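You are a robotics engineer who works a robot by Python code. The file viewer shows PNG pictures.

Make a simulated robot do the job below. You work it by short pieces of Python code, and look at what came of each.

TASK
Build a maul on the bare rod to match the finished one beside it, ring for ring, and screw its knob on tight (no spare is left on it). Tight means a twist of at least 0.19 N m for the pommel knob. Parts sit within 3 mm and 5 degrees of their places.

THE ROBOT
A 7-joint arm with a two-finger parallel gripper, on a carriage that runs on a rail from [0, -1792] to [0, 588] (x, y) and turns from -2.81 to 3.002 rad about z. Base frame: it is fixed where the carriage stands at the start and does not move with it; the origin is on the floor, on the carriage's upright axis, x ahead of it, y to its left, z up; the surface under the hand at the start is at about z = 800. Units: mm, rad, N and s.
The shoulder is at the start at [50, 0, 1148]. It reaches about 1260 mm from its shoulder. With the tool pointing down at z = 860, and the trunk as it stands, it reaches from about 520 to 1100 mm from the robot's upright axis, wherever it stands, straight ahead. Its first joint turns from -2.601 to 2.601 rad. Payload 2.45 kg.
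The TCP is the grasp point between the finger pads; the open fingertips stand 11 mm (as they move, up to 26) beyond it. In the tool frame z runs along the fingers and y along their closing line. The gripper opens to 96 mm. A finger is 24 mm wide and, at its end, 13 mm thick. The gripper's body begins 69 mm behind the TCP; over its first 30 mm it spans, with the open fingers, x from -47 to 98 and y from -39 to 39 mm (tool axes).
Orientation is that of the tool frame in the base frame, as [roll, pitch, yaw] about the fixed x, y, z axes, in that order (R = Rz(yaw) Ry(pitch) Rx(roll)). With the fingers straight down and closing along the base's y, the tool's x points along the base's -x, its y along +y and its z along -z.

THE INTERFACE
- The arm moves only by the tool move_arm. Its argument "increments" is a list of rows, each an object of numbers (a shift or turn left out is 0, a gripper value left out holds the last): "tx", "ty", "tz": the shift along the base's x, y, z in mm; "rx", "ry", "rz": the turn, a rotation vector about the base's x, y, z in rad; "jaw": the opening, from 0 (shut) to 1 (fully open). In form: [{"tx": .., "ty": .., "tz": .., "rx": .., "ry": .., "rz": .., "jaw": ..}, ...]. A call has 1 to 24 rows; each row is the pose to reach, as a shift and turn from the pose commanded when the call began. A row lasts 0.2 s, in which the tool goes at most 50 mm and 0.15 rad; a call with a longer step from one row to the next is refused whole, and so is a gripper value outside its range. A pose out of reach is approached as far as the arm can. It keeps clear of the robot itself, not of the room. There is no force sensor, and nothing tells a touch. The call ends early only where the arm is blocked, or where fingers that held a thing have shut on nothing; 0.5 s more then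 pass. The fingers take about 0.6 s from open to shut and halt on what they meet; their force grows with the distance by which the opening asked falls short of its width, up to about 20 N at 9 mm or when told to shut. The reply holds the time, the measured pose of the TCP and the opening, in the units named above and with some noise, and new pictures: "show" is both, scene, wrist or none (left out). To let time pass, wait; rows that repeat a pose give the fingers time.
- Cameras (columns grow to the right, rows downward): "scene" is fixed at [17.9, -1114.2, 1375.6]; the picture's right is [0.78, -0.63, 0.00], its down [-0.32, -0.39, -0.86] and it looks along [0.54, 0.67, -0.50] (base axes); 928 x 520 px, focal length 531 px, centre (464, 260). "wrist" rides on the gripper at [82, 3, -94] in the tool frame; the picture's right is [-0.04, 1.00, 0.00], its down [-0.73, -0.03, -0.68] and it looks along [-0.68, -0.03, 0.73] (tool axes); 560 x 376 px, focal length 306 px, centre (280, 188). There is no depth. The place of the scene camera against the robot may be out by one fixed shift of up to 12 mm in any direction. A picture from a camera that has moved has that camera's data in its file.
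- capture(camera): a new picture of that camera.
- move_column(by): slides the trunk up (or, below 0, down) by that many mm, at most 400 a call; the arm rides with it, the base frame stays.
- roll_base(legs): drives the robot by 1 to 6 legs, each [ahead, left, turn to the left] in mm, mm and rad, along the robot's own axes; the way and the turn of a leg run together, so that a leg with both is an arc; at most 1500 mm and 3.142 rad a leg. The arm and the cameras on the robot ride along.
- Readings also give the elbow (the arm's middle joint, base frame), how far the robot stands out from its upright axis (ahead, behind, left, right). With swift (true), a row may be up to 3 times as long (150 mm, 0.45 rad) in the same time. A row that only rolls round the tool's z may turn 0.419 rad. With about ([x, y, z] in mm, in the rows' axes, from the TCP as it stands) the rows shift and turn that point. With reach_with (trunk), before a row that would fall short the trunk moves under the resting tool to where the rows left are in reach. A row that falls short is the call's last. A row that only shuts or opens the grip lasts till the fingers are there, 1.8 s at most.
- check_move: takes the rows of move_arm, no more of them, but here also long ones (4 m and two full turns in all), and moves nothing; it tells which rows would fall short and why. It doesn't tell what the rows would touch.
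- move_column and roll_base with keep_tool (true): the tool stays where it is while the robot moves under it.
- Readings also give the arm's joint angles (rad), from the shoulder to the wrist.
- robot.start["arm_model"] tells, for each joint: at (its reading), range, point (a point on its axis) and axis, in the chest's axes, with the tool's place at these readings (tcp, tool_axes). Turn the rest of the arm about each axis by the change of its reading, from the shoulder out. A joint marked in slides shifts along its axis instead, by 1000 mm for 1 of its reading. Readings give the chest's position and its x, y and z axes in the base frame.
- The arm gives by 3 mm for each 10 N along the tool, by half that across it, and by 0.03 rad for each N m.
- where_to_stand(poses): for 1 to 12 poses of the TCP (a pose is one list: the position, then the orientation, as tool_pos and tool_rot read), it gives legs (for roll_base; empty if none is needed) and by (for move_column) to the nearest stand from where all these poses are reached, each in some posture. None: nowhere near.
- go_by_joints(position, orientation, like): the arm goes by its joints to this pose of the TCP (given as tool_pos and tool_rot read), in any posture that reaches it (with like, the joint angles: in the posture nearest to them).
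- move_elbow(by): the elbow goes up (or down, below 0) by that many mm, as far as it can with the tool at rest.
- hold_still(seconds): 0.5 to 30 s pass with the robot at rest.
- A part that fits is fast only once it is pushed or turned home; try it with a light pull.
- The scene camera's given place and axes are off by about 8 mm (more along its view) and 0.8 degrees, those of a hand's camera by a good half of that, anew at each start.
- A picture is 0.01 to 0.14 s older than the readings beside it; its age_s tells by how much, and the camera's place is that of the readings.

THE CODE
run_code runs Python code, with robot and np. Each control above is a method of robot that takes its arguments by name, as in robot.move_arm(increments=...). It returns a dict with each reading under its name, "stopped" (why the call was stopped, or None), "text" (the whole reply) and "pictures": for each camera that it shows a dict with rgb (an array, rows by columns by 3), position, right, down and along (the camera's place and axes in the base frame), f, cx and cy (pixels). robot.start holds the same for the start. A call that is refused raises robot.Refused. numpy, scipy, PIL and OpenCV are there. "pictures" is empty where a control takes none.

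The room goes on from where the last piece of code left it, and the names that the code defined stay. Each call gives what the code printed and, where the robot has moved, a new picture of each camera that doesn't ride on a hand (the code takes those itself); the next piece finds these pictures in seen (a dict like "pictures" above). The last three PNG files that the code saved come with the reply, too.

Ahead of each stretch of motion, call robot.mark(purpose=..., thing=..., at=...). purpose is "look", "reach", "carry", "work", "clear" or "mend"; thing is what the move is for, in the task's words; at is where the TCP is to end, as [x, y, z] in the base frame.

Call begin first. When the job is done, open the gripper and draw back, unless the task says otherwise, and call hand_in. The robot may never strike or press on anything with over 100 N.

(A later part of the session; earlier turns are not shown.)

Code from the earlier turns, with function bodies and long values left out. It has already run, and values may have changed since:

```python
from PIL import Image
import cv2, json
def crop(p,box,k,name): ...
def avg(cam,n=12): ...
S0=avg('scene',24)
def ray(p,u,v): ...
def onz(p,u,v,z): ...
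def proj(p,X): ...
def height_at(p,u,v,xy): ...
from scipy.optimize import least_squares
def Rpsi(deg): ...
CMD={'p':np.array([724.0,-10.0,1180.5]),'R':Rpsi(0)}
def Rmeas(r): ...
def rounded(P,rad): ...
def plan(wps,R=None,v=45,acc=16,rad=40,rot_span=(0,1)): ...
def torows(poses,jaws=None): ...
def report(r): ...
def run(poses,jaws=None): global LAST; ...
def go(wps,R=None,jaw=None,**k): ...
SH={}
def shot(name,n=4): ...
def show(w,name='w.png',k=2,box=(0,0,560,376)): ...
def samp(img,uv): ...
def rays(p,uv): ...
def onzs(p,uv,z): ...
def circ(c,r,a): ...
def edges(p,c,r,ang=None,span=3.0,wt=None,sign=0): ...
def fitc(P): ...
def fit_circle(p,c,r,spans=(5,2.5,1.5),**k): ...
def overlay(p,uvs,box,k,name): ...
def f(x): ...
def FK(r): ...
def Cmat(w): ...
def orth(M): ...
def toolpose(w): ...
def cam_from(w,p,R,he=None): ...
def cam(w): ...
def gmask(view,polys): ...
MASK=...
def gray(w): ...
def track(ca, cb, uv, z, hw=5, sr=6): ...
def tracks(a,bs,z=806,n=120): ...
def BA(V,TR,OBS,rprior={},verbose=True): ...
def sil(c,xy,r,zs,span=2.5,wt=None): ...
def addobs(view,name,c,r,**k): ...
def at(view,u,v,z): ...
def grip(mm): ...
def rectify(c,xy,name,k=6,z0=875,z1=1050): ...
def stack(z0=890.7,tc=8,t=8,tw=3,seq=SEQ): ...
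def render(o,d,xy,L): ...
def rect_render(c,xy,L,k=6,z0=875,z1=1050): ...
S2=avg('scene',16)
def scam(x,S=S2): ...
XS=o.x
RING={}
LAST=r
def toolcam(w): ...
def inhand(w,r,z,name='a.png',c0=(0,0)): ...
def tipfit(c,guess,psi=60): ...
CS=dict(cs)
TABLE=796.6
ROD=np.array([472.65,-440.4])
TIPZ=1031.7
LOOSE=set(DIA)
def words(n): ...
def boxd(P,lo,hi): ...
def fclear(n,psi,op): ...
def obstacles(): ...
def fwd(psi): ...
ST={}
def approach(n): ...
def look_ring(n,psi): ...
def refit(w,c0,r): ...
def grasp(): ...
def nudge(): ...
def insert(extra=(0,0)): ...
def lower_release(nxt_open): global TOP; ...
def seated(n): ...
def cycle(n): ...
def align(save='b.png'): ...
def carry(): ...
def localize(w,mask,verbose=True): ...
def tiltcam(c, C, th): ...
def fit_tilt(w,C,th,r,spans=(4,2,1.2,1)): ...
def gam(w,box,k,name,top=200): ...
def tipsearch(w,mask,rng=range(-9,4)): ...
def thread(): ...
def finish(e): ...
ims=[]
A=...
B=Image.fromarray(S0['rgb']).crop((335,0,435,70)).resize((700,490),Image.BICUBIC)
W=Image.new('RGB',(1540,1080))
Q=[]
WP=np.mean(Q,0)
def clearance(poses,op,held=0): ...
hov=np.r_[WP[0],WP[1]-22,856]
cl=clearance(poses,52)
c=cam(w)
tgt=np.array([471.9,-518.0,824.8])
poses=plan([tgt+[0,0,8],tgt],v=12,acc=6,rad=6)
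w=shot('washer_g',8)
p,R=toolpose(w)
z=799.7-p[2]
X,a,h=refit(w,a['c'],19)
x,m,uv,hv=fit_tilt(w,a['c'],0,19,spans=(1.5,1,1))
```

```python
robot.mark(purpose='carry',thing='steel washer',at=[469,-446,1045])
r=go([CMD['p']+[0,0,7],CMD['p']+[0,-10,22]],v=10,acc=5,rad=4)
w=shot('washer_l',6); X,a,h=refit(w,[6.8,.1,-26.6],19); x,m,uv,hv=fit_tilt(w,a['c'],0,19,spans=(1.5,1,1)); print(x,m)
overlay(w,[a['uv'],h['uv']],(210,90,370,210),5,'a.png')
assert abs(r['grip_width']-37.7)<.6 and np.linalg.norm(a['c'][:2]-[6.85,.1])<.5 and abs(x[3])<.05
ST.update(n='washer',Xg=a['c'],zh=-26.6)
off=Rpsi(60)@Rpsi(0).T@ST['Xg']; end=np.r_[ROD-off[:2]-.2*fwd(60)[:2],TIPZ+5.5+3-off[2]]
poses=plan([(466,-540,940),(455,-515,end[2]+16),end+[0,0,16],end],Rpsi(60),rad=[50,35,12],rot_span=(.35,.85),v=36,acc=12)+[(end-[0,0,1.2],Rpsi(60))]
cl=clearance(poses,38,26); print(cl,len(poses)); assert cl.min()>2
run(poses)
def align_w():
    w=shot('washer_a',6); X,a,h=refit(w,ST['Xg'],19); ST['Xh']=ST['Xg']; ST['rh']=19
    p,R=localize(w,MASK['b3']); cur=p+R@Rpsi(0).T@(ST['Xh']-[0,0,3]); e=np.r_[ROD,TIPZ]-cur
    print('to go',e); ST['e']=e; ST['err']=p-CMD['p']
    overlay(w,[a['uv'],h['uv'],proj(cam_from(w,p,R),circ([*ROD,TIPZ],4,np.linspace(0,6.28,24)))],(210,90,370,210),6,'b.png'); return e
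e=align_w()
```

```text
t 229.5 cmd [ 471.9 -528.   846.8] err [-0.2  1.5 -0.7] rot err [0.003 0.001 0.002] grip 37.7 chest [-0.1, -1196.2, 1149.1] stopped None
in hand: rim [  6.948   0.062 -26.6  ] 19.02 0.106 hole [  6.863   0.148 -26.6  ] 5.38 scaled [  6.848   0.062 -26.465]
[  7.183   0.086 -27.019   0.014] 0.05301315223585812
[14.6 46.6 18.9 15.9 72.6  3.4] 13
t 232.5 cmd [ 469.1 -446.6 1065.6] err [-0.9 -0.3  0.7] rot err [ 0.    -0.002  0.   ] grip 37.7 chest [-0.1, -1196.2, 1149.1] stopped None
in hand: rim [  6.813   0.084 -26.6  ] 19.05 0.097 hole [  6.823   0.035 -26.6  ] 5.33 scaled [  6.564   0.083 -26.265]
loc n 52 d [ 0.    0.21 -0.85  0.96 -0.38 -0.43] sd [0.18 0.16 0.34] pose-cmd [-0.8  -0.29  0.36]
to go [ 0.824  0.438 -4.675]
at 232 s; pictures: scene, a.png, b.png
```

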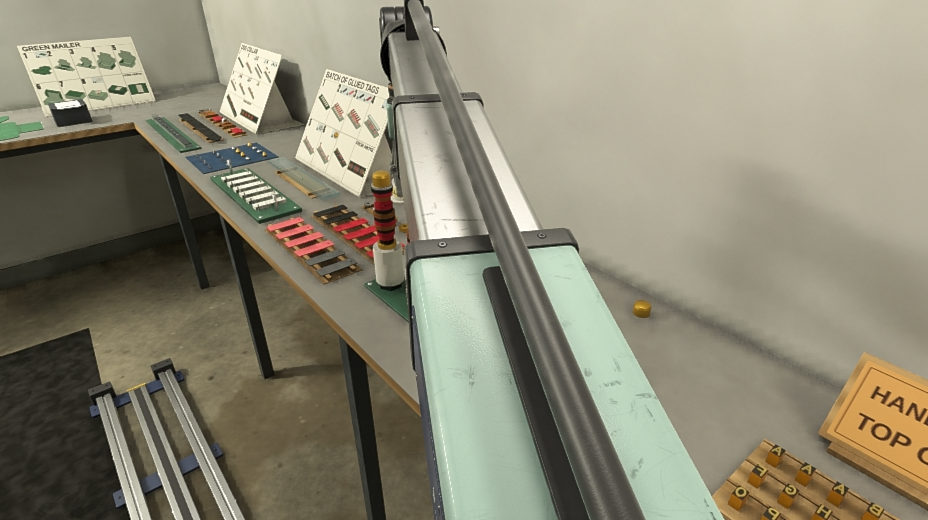

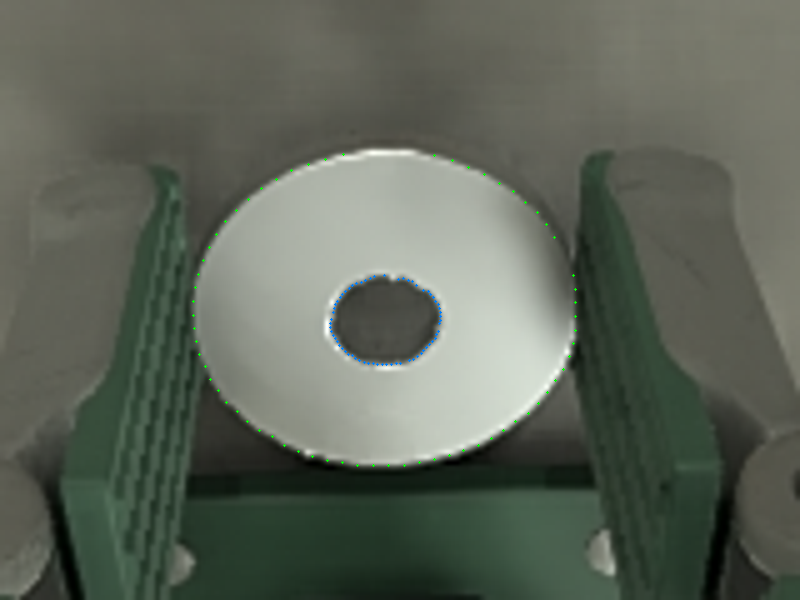

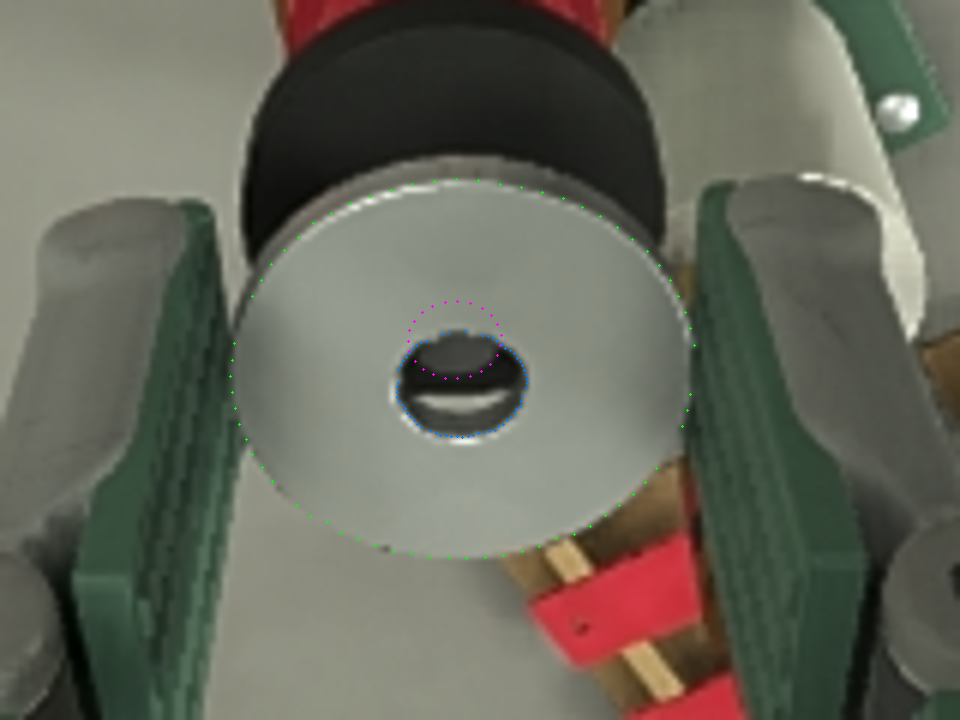

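```python
p=CMD['p']+[.45,.15,0]; g=-e[2]
run([(p-[0,0,d],CMD['R']) for d in (g-1.5,g+1,g+4,g+7)])
w=shot('washer_i',4); show(w,'a.png',5,(210,90,370,210)); pp,R=localize(w,MASK['b3']); cur=pp+R@Rpsi(0).T@(ST['Xh']-[0,0,3]); rel=np.r_[ROD,TIPZ]-cur; print(rel)
X,a,h=refit(w,ST['Xh'],19)
assert rel[2]>5 and np.linalg.norm(a['c']-ST['Xh'])<.6 and abs(a['r']-19)<.3 and a['mad']<.2
off=Rpsi(60)@Rpsi(0).T@ST['Xh']
run(plan([np.r_[ROD-off[:2]+[0,-.2],1045.3]],v=8,acc=5))
robot.mark(purpose='clear',thing='steel washer',at=[440,-498,1060])
grip(52)
w=shot('washer_r',8); p,R=localize(w,MASK['b3']&MASK['head4']); c=cam_from(w,p,R)
a=fit_circle(c,[*ROD,1016],19,spans=(2,1,1)); print(a['c'],a['r'],a['mad'])
t=fit_circle(c,[*ROD,TIPZ],4,spans=(1.5,1,1)); print(t['c'],t['r'],t['mad'])
show(w,'b.png',3,(150,0,450,290))
```

```text
t 233.6 cmd [ 469.6 -446.5 1053.9] err [ 0.3 -0.1 -0.8] rot err [-0.002 -0.001  0.   ] grip 37.7 chest [-0.0, -1196.1, 1149.1] stopped None
loc n 49 d [ 0.11  0.23 -0.5   1.67 -0.43 -0.99] sd [0.18 0.17 0.33] pose-cmd [ 0.26  0.09 -0.77]
[-0.68  -0.082  8.132]
in hand: rim [  6.821   0.066 -26.6  ] 19.05 0.107 hole [  6.773   0.002 -26.6  ] 5.4 scaled [  6.561   0.065 -26.249]
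t 234.5 cmd [ 469.2 -446.6 1045.3] err [-0.7 -0.3  1.4] rot err [ 0.    -0.002  0.   ] grip 37.7 chest [-0.1, -1196.2, 1149.1] stopped None
t 235.3 cmd [ 469.2 -446.6 1045.3] err [-1.3 -0.5 -0.3] rot err [ 0.    -0.002  0.   ] grip 52.2 chest [-0.1, -1196.2, 1149.1] stopped None
loc n 46 d [ 0.5   0.67 -0.33  1.26 -0.92 -0.49] sd [0.21 0.18 0.33] pose-cmd [-0.7  -0.11  0.07]
[ 472.713 -439.979 1016.   ] 19.058432888865113 0.08518417157034364
[ 472.299 -441.012 1031.7  ] 4.014903195634671 0.06080630862968417
at 235 s; pictures: scene, a.png, b.png
```

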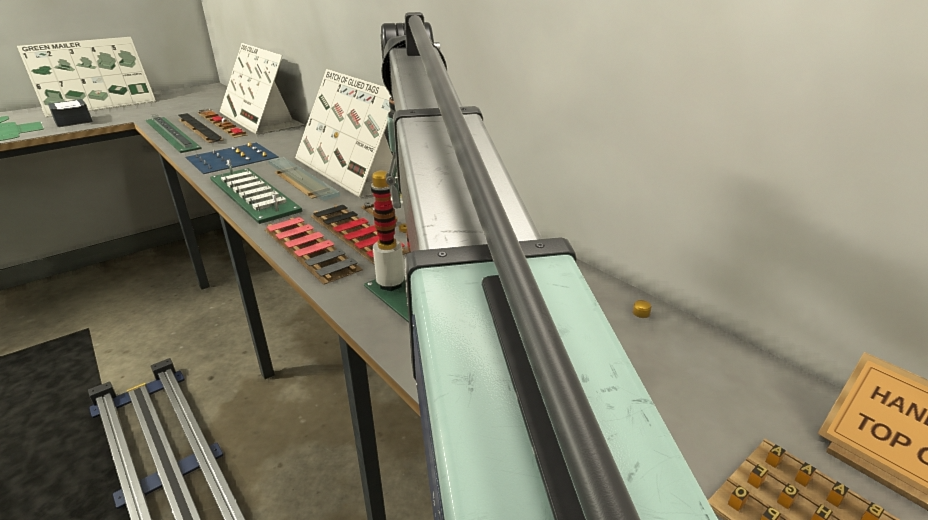

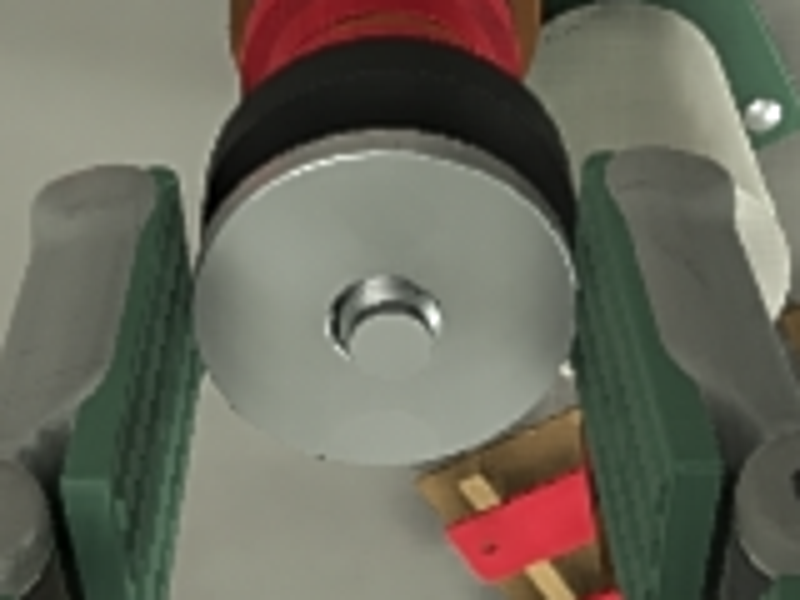

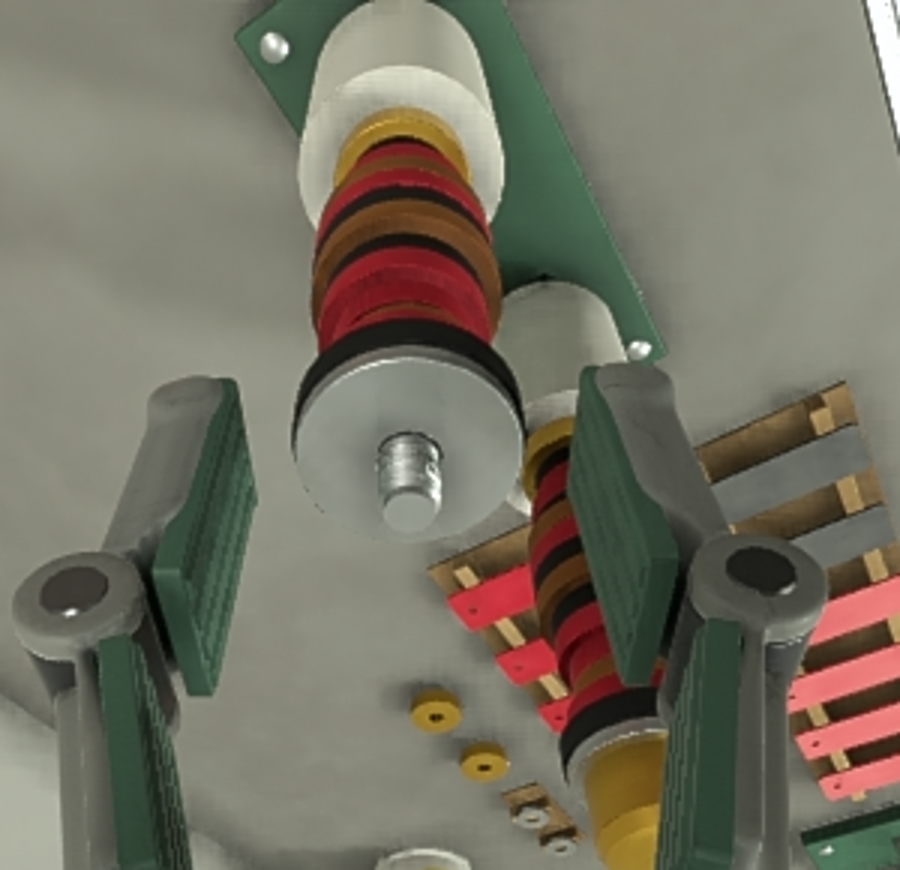

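```python
TOP=1016; LOOSE.discard('washer')
for k in ['washer_r','blk3_r','red4_r','tan4_r','red3_r','red2_r','blk5_r']:
    p,R=localize(SH[k],MASK['b3']&MASK['head4'],False); c=cam_from(SH[k],p,R); t=fit_circle(c,[*ROD,TIPZ],4,spans=(1.5,1,1)); d=t['c']-c['position']; q=t['c']-np.r_[ROD,TIPZ]
    print(k,'slope',round(np.hypot(*d[:2])/-d[2],2),'fwd',round(q@fwd(60),2),'lat',round(q@fwd(150),2),round(t['r'],2),round(t['mad'],2))
w=SH['red3_h']; c=cam(w)
overlay(w,[proj(c,np.array([[x,y,796.6] for y in range(-760,-400,10)])) for x in (840,850)]+[proj(c,circ([784.5,-702.5,z],15.5,np.linspace(0,6.28,30))) for z in (796.6,814.5)],(0,0,300,376),3,'a.png')
S3=avg('scene',8); c=scam(XS,S3)
overlay(S3,[proj(c,np.array([[x,y,796.6] for y in range(-800,-600,10)])) for x in (840,850)]+[proj(c,circ([783.5,-703,z],15.5,np.linspace(0,6.28,30))) for z in (796.6,814.5)],(600,270,700,340),8,'b.png')
```

```text
washer_r slope 0.83 fwd -0.71 lat -0.0 4.01 0.06
blk3_r slope 0.83 fwd -0.78 lat 0.02 4.04 0.08
red4_r slope 0.9 fwd -0.54 lat 0.05 3.98 0.06
tan4_r slope 0.98 fwd -0.35 lat -0.0 4.0 0.05
red3_r slope 1.06 fwd -1.0 lat 0.12 3.93 0.06
red2_r slope 1.19 fwd -0.38 lat 0.08 3.96 0.06
blk5_r slope 1.39 fwd -0.65 lat 0.09 3.96 0.05
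at 235 s; pictures: a.png, b.png
```

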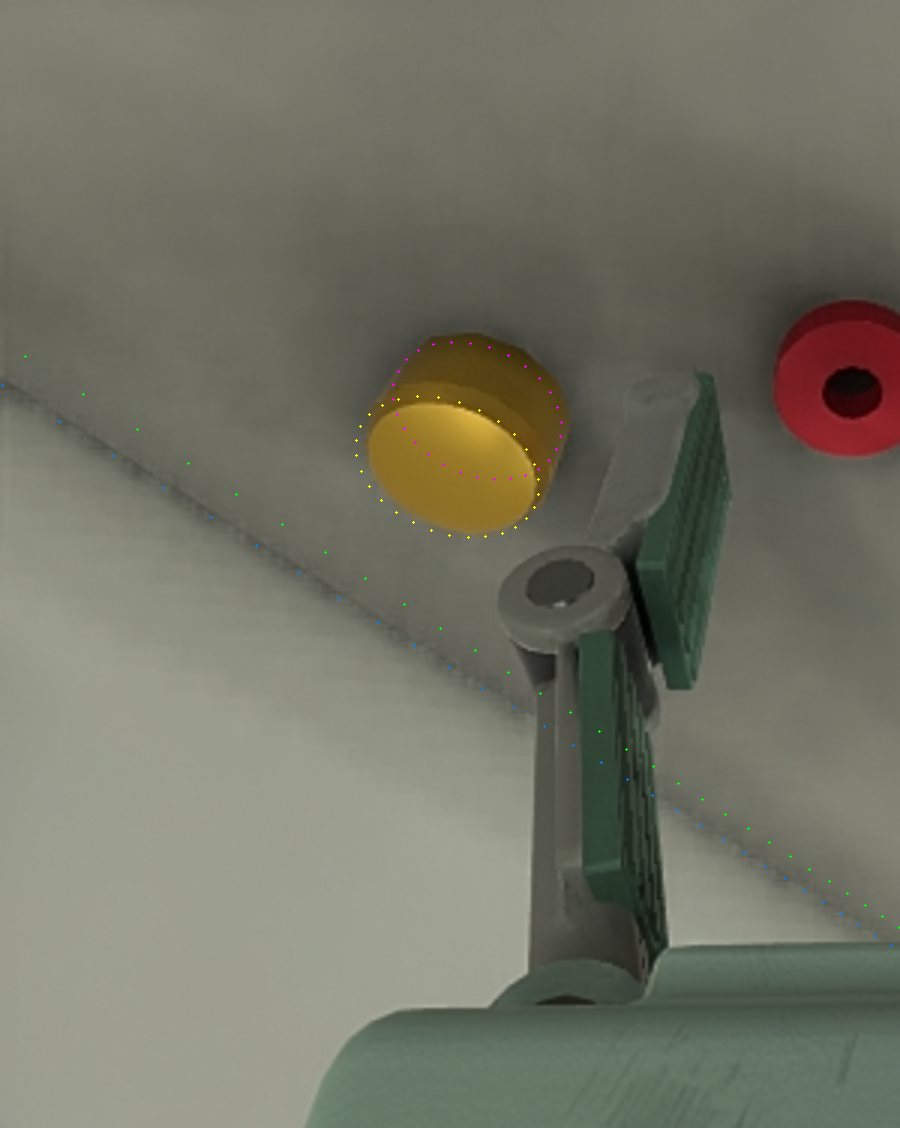

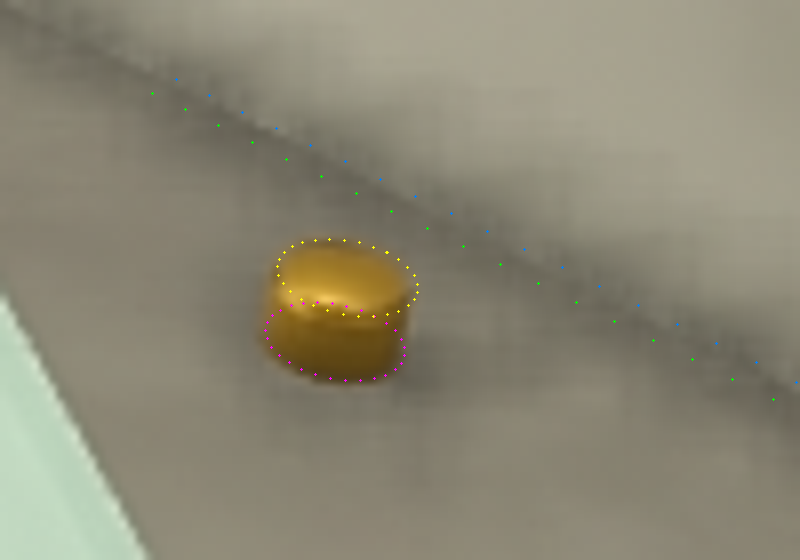

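```python
KP=np.array([783,-704,TABLE])
poses=plan([CMD['p']-fwd(60)*52+[0,0,8],(770,-704,925),(780,-704.5,866)],Rpsi(90),rad=[22,50],rot_span=(.2,.8),v=45,acc=13); cl=clearance(poses,50); print(cl,len(poses)); assert cl.min()>3.9
robot.mark(purpose='reach',thing='pommel knob',at=[783,-704,830])
run(poses,{4:46})
w=shot('knob_h',8); c=cam(w); print(toolpose(w)[0]-CMD['p']); show(w)
overlay(w,[proj(c,circ([783,-704,z],15.5,np.linspace(0,6.28,30))) for z in (796.6,812.6)],(230,60,340,160),8,'a.png')
```

```text
[  5.8  27.2  70.1 137.9 167.3  99. ] 15
t 238.8 cmd [ 780.  -704.5  866. ] err [-2.2 -0.4 -2.3] rot err [-0.003 -0.002  0.002] grip 46.1 chest [-0.1, -1196.2, 1149.1] stopped None
[-2.535 -1.321 -1.143]
at 239 s; pictures: scene, w.png, a.png
```

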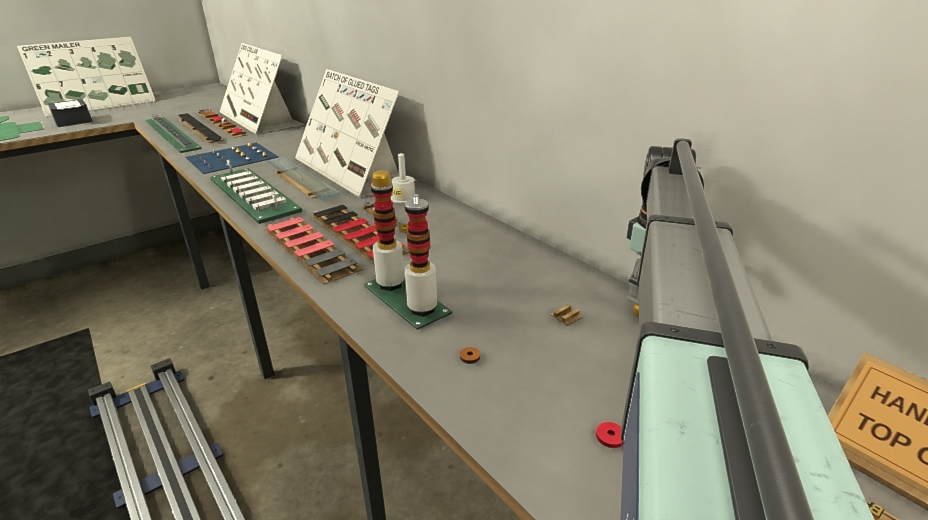

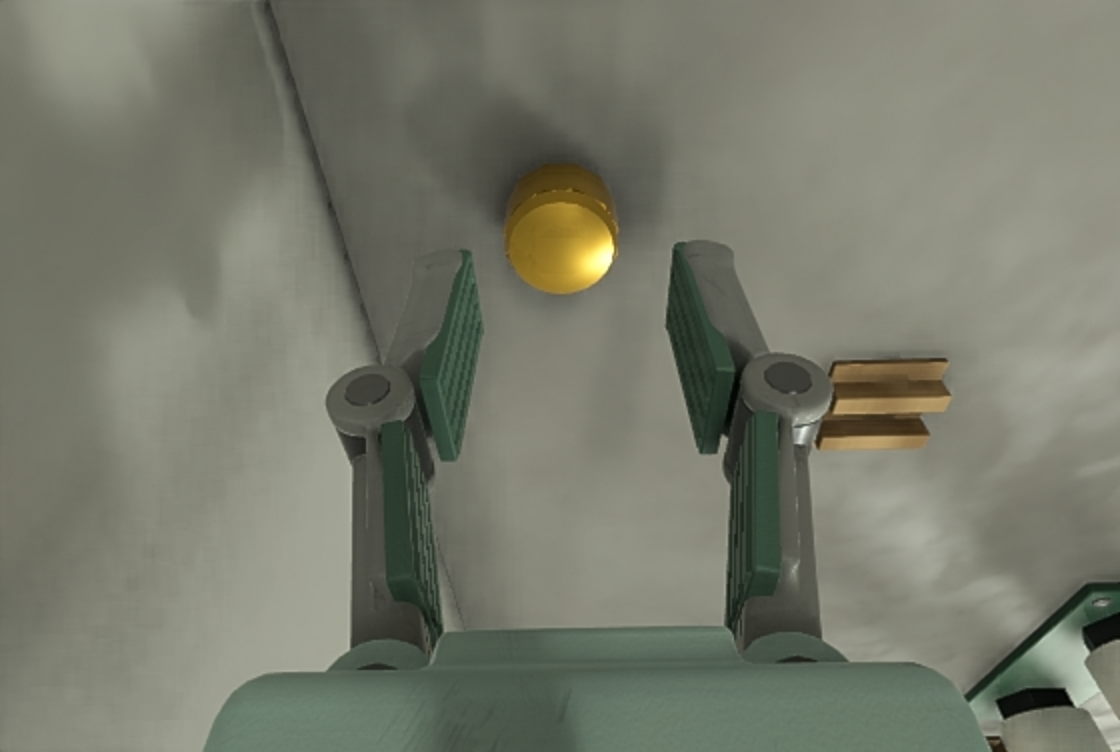

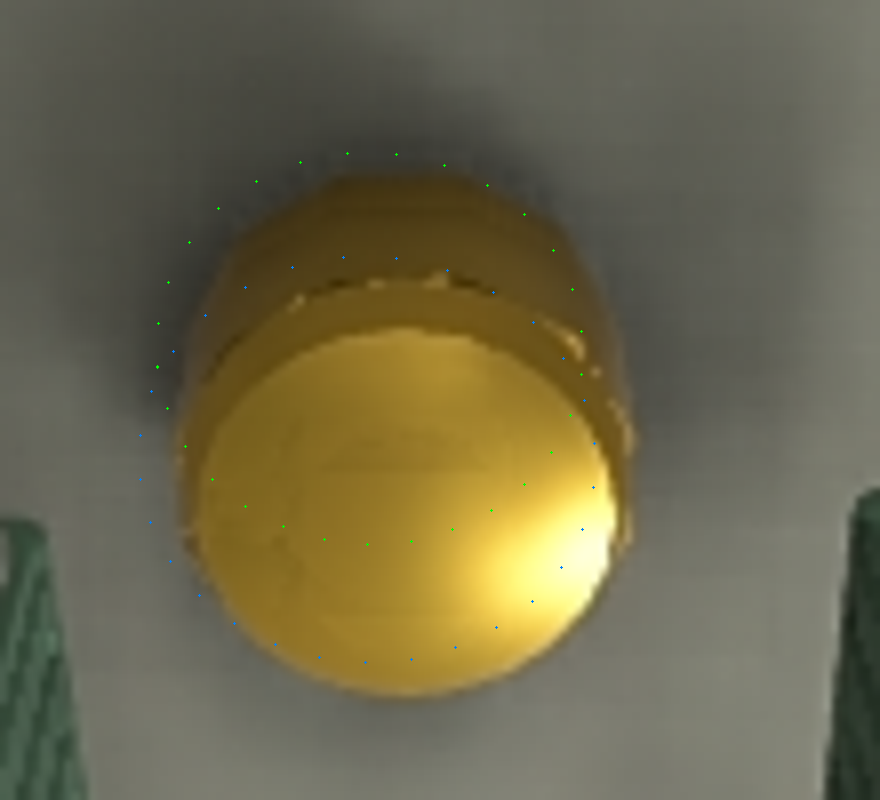

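```python
c1_=cam(SH['knob_h']); c2_=cam(SH['red3_h'])
a1=fit_circle(c1_,onz(c1_,230+408/8,60+518/8,816.6),14,spans=(2,1.2,1),wt=(1,1,-1.5),sign=-1)
a2=fit_circle(c2_,onz(c2_,453/3,470/3,816.6),14,spans=(2,1.2,1),wt=(1,1,-1.5),sign=-1)
for z in (812,814,816,818,820): print(z,fitc(onzs(c1_,a1['uv'],z))[0],fitc(onzs(c2_,a2['uv'],z))[0])
print('near flat',onz(c1_,230+400/8,60+173/8,TABLE),'corners',onz(c1_,230+345/8,60+176/8,TABLE),onz(c1_,230+462/8,60+175/8,TABLE),onz(c1_,230+560/8,60+230/8,TABLE))
overlay(SH['knob_h'],[a1['uv']],(230,60,340,160),6,'a.png')
# the same landmarks seen with other headings tell where the wrist's axis is
def tri(obs):
    A=np.zeros((3,3));b=np.zeros(3)
    for c,uv in obs:
        d=rays(c,uv); d/=np.linalg.norm(d); M=np.eye(3)-np.outer(d,d); A+=M; b+=M@c['position']
    return np.linalg.solve(A,b)
G=tri([(CS['head1'],(344,305)),(CS['c2'],(308,311.5))]); print('glue top',G, onz(cam(SH['start']),317.7,33,G[2]))
c=cam(SH['washer_h']); a=fit_circle(c,np.r_[RING['tan2'][:2],804.7],16.8,ang=np.radians(np.arange(25,156,4)),spans=(4,2,1)); print('tan2 @90',a['c'],a['r'])
for k in ['blk2_h','red2_h','tan3_h','blk3_h','blk1_h']:
    c=cam(SH[k]); a=fit_circle(c,np.r_[RING['tan2'][:2],804.7],16.8,spans=(3,2,1)); print(k,a['c'],a['r'],a['mad'])
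```

```text
812 [ 780.637 -699.622   14.437] [ 786.105 -701.368   14.492]
814 [ 780.593 -700.831   14.243] [ 784.357 -701.944   14.273]
816 [ 780.549 -702.041   14.048] [ 782.609 -702.52    14.054]
818 [ 780.506 -703.25    13.853] [ 780.861 -703.096   13.835]
820 [ 780.462 -704.46    13.659] [ 779.113 -703.672   13.616]
near flat [ 780.289 -717.949  796.6  ] corners [ 784.091 -717.874  796.6  ] [ 776.019 -717.653  796.6  ] [ 769.232 -713.429  796.6  ]
glue top [741.474  22.783 924.263] [742.482  27.241 924.263]
tan2 @90 [ 457.859 -595.481  804.7  ] 16.8516502881571
blk2_h [ 457.921 -595.47   804.7  ] 17.020844448909365 0.16676288389088612
red2_h [ 459.025 -595.844  804.7  ] 16.892685098983897 0.1390690797703602
tan3_h [ 458.482 -595.955  804.7  ] 16.829462099357205 0.07912808240153346
blk3_h [ 458.113 -596.139  804.7  ] 16.891185383281123 0.11128652206724965
blk1_h [ 458.623 -595.953  804.7  ] 16.774939996901942 0.07294832471388446
at 239 s; pictures: a.png
```

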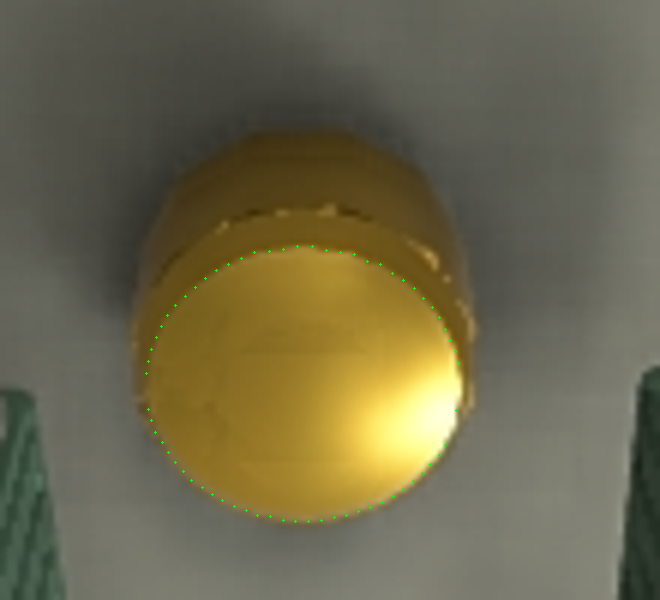

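```python
tgt=np.array([781.2,-703.7,830.0])
poses=plan([tgt+[0,0,20],tgt],Rpsi(88.6),v=14,acc=7,rad=8); r=run(poses+[poses[-1],poses[-1]],{len(poses)+1:0})
w=shot('knob_g',8); p,R=toolpose(w); z=817.4-p[2]
def knobfit(w,c0,spans=(5,2,1)):
    c=toolcam(w); a=fit_circle(c,c0,13.9,spans=spans,wt=(1,1,-1.5),sign=-1); X=c['position']+(a['c']-c['position'])*13.9/a['r']
    print('knob cap',a['c'],round(a['r'],2),round(a['mad'],3),'scaled',X); return a,X
a,X=knobfit(w,[1.2,0,z]); overlay(w,[a['uv'],proj(toolcam(w),circ(a['c']-[0,0,20.8],15,np.radians(np.arange(100,261,10))))],(210,90,370,210),6,'a.png')
```

```text
t 241.1 cmd [ 781.2 -703.7  830. ] err [-1.1 -0.7  0.8] rot err [-0.001 -0.003  0.004] grip 30.9 chest [-0.1, -1196.2, 1149.1] stopped None
knob cap [  2.288   0.006 -12.775] 13.83 0.067 scaled [  2.7     0.006 -13.294]
at 241 s; pictures: scene, a.png
```

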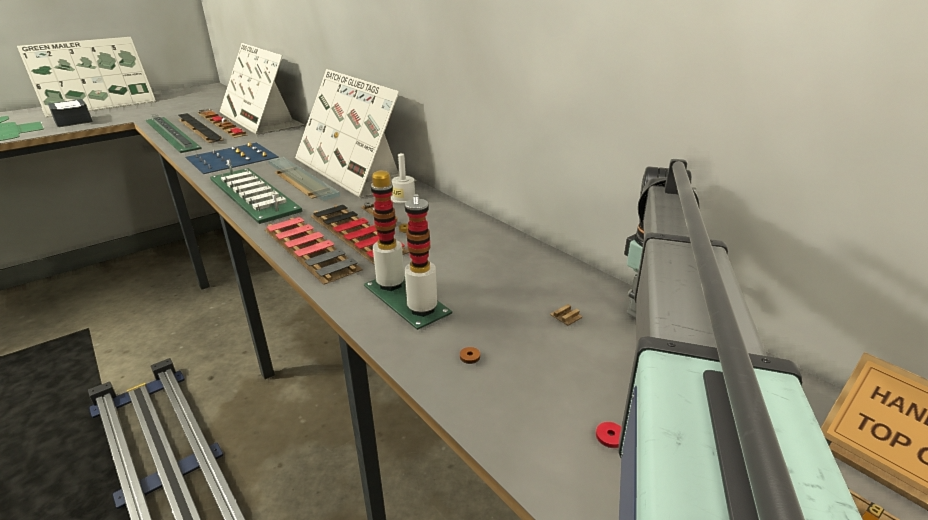

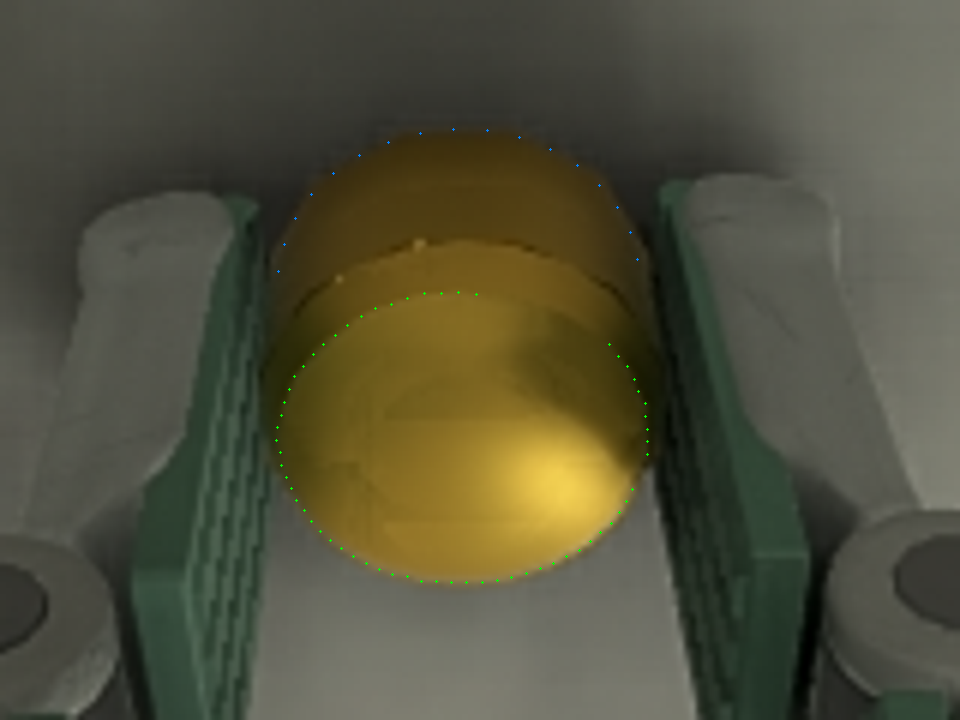

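```python
KH=np.array([2.45,0,-33.8]); DEL=1.2
AX=np.array([472.15,-442.06])
def tcp_for(psi,zb,kx=None): 
    kx=KH[0] if kx is None else kx
    return np.r_[AX-(kx-DEL)*fwd(psi)[:2],zb-KH[2]]
end=tcp_for(222,1068); u=(CMD['p']-end)*[1,1,0]; u/=np.linalg.norm(u)
poses=plan([CMD['p']+[-3,0,60],end+u*60+[0,0,12],end+[0,0,12],end],Rpsi(222),rad=[45,40,10],rot_span=(.2,.97),v=40,acc=12)
cl=clearance(poses,31,18); wall=max((p+R@np.array([sx,sy,0]))[0] for p,R in poses for sx,sy in[(100,15),(100,-15),(-47,22),(-47,-22),(27,39),(27,-39),(-27,-39)]); print(cl,wall,len(poses))
print(robot.check_move(increments=torows(poses[-24:]))['text'])
```

```text
[ 41.7  82.4 120.5 191.5 215.8  39.6] 820.5846695075236 24
every row is in reach
at 241 s; pictures: scene
```

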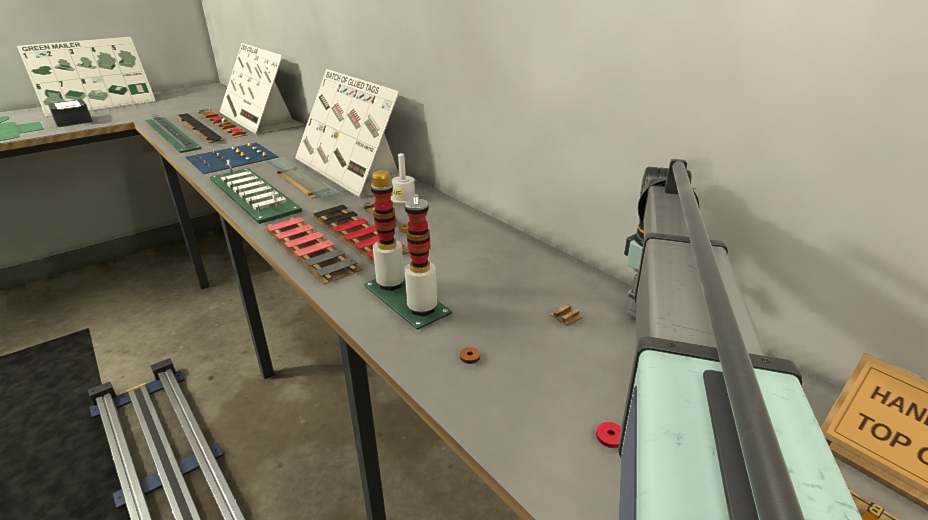

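```python
robot.mark(purpose='carry',thing='pommel knob',at=[473,-441,1061])
r=run(poses); print(r['text'])
w=shot('knob_a',8); show(w); p,R=toolpose(w); print(p-CMD['p']); c=cam(w)
a,X=knobfit(w,[2.45,0,-13],(2,1))
g=np.r_[AX+DEL*fwd(222)[:2],TIPZ]
ws=fit_circle(c,g-[0,0,15.7],19,ang=np.radians(222+np.arange(60,301,4)),spans=(4,2,1),wt=(1,1,1),sign=-1); print('washer',ws['c'],ws['r'],ws['mad'])
t,uv,m=tipfit(c,np.r_[ws['c'][:2]-[.3,.7],TIPZ],222); print('tip',t,m,'knob',p+R@Rpsi(0).T@KH)
overlay(w,[ws['uv'],uv],(235,40,335,130),8,'a.png')
```

```text
t 246.4 cmd [ 473.1 -441.2 1101.8] err [-0.7 -0.6  1.4] rot err [-0.002 -0.    -0.001] grip 30.9 chest [-0.0, -1196.1, 1149.1] stopped None
t: 246.4
tool_pos: [472.4, -441.8, 1103.2]
tool_rot: [3.14, 0.001, 0.732]
grip_width: 30.9
joint angles: [-1.07, 1.766, 0.211, 0.211, -0.002, -1.768, -2.815]
elbow: [423.7, -526.6, 1300.0]
joints allow a turn about the tool's z of: [5.76, -0.175]
trunk travel left (down, up): [-653.0, 57.0]
robot x, y, heading: [3.1, -1194.3, -0.011]
stands out: [556.0, 267.0, 1995.0, 808.0]
chest position: [-0.0, -1196.1, 1149.1]
chest axes: [[1.0, -0.0093, -0.0001], [0.0093, 1.0, -0.0001], [0.0001, 0.0001, 1.0]]
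[-0.593 -0.564  0.95 ]
knob cap [  2.51    0.002 -13.   ] 13.91 0.097 scaled [  2.456   0.002 -12.931]
washer [ 469.81  -443.584 1016.   ] 18.8960014434218 0.07670520537325842
tip [ 470.739 -443.801 1031.7  ] 0.16881514311175616 knob [ 470.693 -443.508 1068.953]
at 246 s; pictures: scene, w.png, a.png
```

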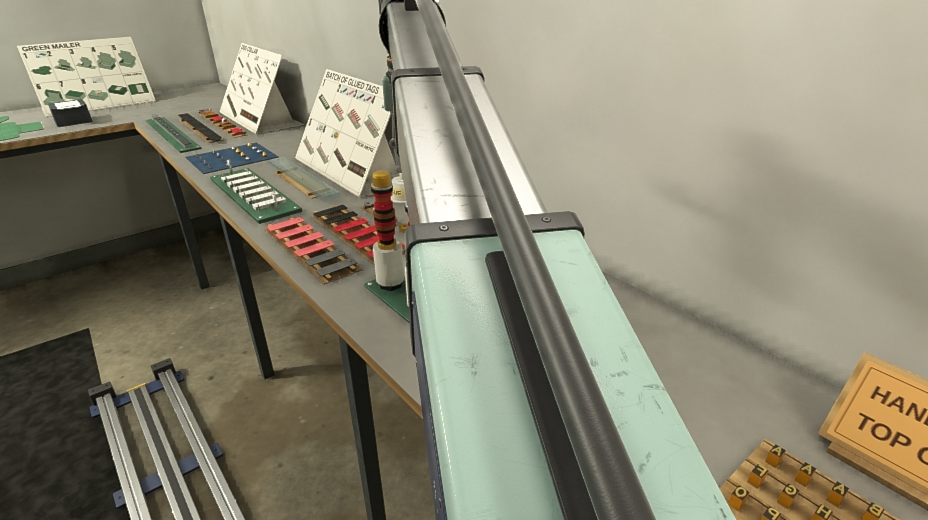

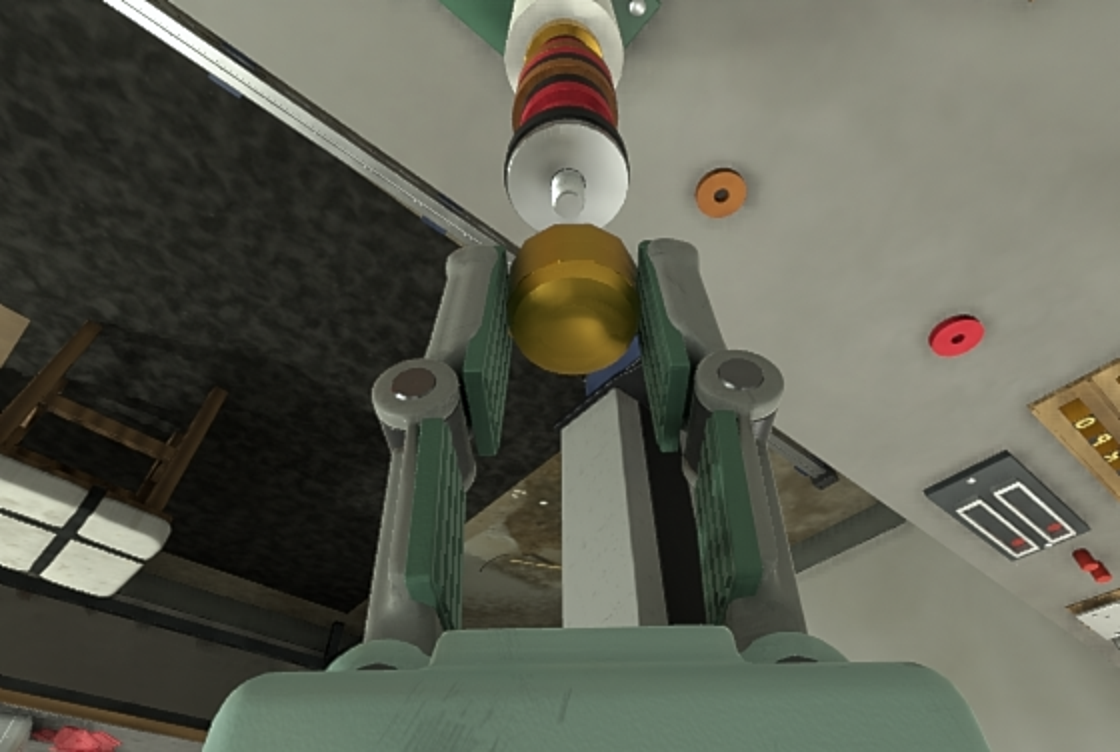

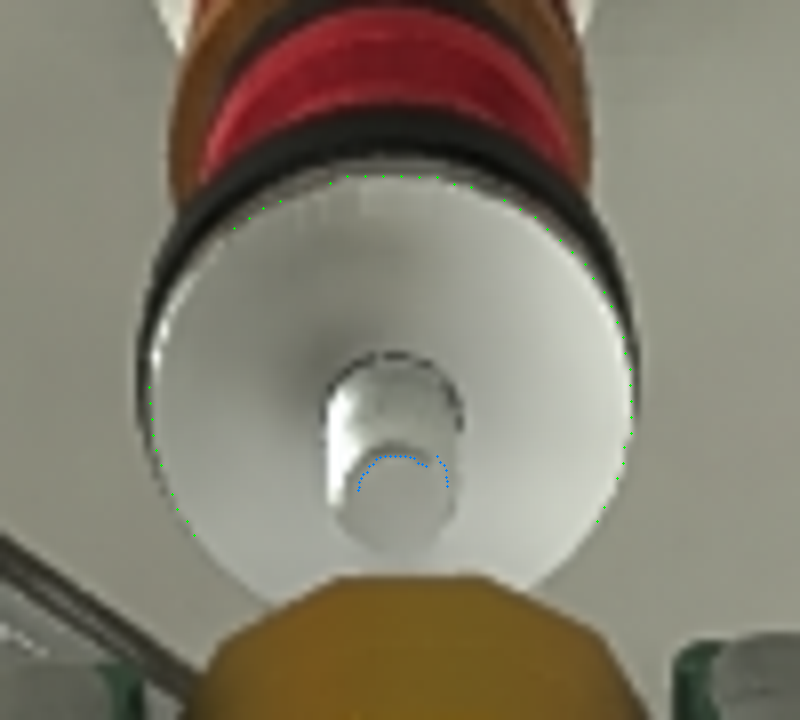

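```python
t=onz(c,235+395/8,40+504/8,TIPZ); print(t); WOFF=(ws['c']-t)[:2]; print(WOFF); WOFF=WOFF*.5
DEL=1.6; AX=np.array([471.95,-442.35]); PSI=222
def kstate(name,save='a.png',zc=None):
    global KC
    w=shot(name,6); p,R=toolpose(w); c=cam(w)
    a,X=knobfit(w,KC,(2.5,1.2,1)); 
    g=np.r_[AX+DEL*fwd(PSI)[:2]-[.4,0],1016]
    ws=fit_circle(c,g,19,ang=np.radians(PSI+np.arange(105,256,3)),spans=(2.5,1.5,1),wt=(1,1,1),sign=-1)
    P=onzs(c,ws['uv'],1016); o=least_squares(lambda x:np.linalg.norm(P[:,:2]-x,axis=1)-18.95,g[:2],loss='soft_l1',f_scale=.1)
    kb=p+R@Rpsi(0).T@(a['c']-[0,0,20.8])
    print('pose-cmd',(p-CMD['p']).round(2),'washer',o.x.round(2),round(ws['r'],2),'knob bottom',kb.round(2),'axis-knob',(o.x-WOFF-kb[:2]).round(2),'j7',LAST['joint angles'][6])
    if save: overlay(w,[a['uv'],ws['uv']],(205,60,365,200),5,save)
    return np.r_[o.x-WOFF-kb[:2],kb[2]],p-CMD['p']
KC=np.array([2.47,0,-13.])
end=tcp_for(222,TIPZ+4.5)
run(plan([end],v=15,acc=8)+[(end-[0,0,1],CMD['R'])])
e,err=kstate('knob_b')
```

```text
[ 470.466 -443.09  1031.7  ]
[-0.656 -0.493]
t 247.6 cmd [ 472.6 -441.8 1069. ] err [1.3 0.2 0.8] rot err [-0.002 -0.    -0.002] grip 30.9 chest [-0.1, -1196.1, 1149.1] stopped None
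knob cap [  2.502   0.017 -13.   ] 13.93 0.126 scaled [  2.3     0.016 -12.746]
pose-cmd [0.21 0.06 1.38] washer [ 470.99 -442.84] 18.55 knob bottom [ 470.91 -443.46 1036.59] axis-knob [0.4  0.87] j7 -2.813
at 248 s; pictures: scene, a.png
```

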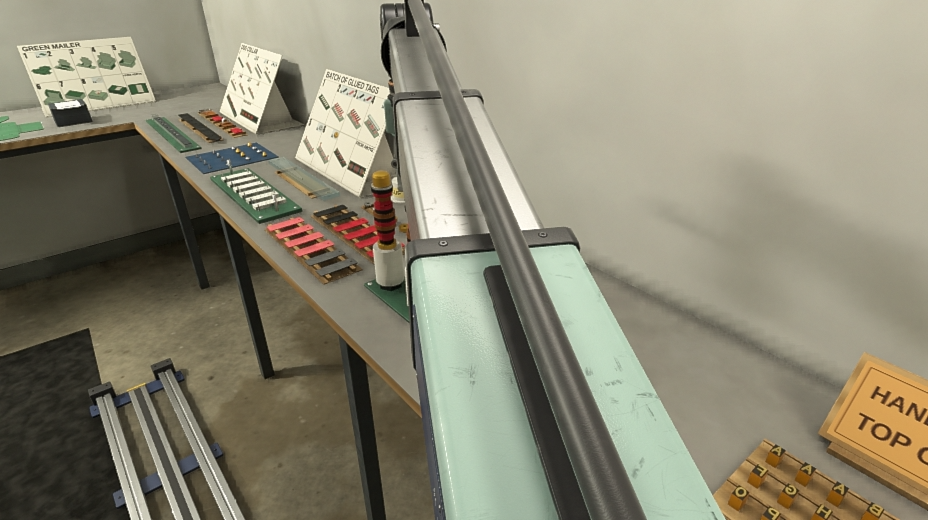

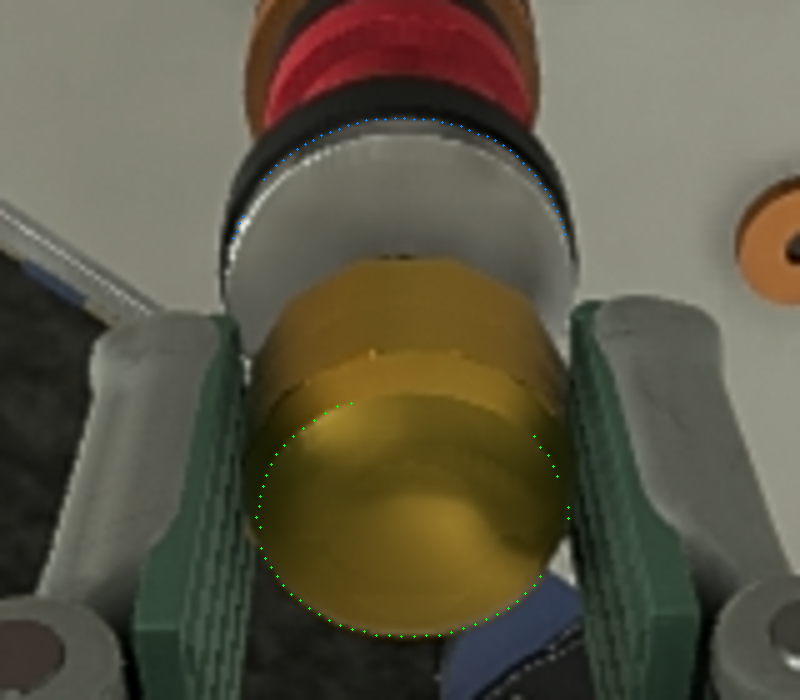

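```python
def kstate(name,save='a.png'):
    global KC
    w=shot(name,6); p,R=toolpose(w); c=cam(w)
    a,X=knobfit(w,KC,(2.5,1.2,1)); 
    g=np.r_[AX+DEL*fwd(PSI)[:2]-[.5,0],1013]
    ang=np.radians(PSI+np.arange(115,246,3))
    for sp in (4,2,1.2):
        cc=dict(c); cc['rgbf']=np.log(c['rgbf']+8)*60
        uv,_=edges(cc,g,19,ang=ang,span=sp,wt=(1,1,1),sign=-1); P=onzs(c,uv,1013); o=least_squares(lambda x:np.linalg.norm(P[:,:2]-x,axis=1)-19.05,g[:2],loss='soft_l1',f_scale=.1); g[:2]=o.x
    kb=p+R@Rpsi(0).T@(a['c']-[0,0,20.8])
    print('pose-cmd',(p-CMD['p']).round(2),'washer',o.x.round(2),'knob bottom',kb.round(2),'axis-knob',(o.x-WOFF-kb[:2]).round(2),'j7',LAST['joint angles'][6])
    if save: overlay(w,[a['uv'],uv],(205,60,365,200),5,save)
    return np.r_[o.x-WOFF-kb[:2],kb[2]],p-CMD['p']
p=CMD['p']+[-.35,0,0]
run([(p-[0,0,d],CMD['R']) for d in (2,4,6,8,9)])
e,err=kstate('knob_c')
```

```text
t 249.0 cmd [ 472.2 -441.8 1060. ] err [-1.  -1.8  0.5] rot err [-0.001 -0.001 -0.002] grip 30.9 chest [-0.0, -1196.1, 1149.1] stopped None
knob cap [  2.506   0.047 -13.   ] 13.95 0.124 scaled [  2.184   0.047 -12.596]
pose-cmd [-0.61 -1.62  0.91] washer [ 469.67 -444.84] knob bottom [ 469.81 -445.14 1027.11] axis-knob [0.19 0.54] j7 -2.813
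at 249 s; pictures: scene, a.png
```

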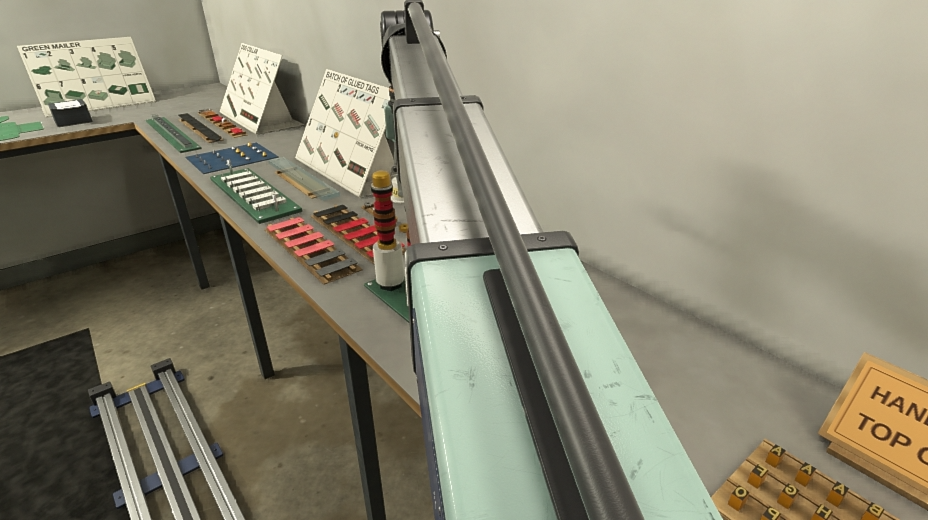

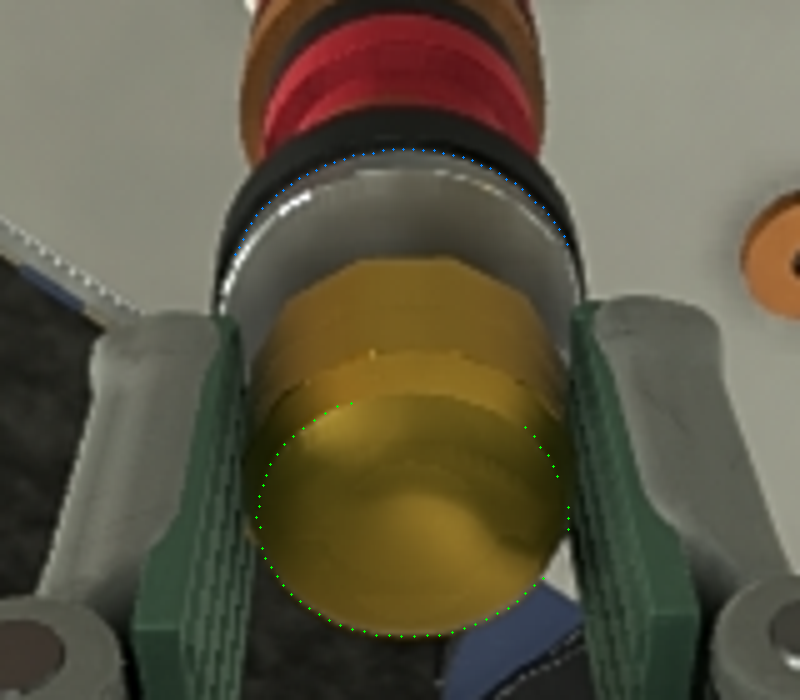

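```python
p=CMD['p']+[.15,.2,0]
run([(p-[0,0,d],CMD['R']) for d in (1.5,3,4.2)])
e,err=kstate('knob_d'); print(LAST['chest axes'])
```

```text
t 250.0 cmd [ 472.4 -441.6 1055.8] err [-1.  -0.5  0.9] rot err [-0.001 -0.001 -0.002] grip 30.9 chest [-0.1, -1196.3, 1149.1] stopped None
knob cap [  2.563   0.017 -13.   ] 13.87 0.094 scaled [  2.745   0.018 -13.228]
pose-cmd [-0.04  0.14  1.46] washer [ 469.81 -443.91] knob bottom [ 470.48 -443.22 1023.46] axis-knob [-0.34 -0.44] j7 -2.812
[[1.0, -0.0093, 0.0], [0.0093, 1.0, 0.0001], [0.0, -0.0001, 1.0]]
at 250 s; pictures: scene, a.png
```

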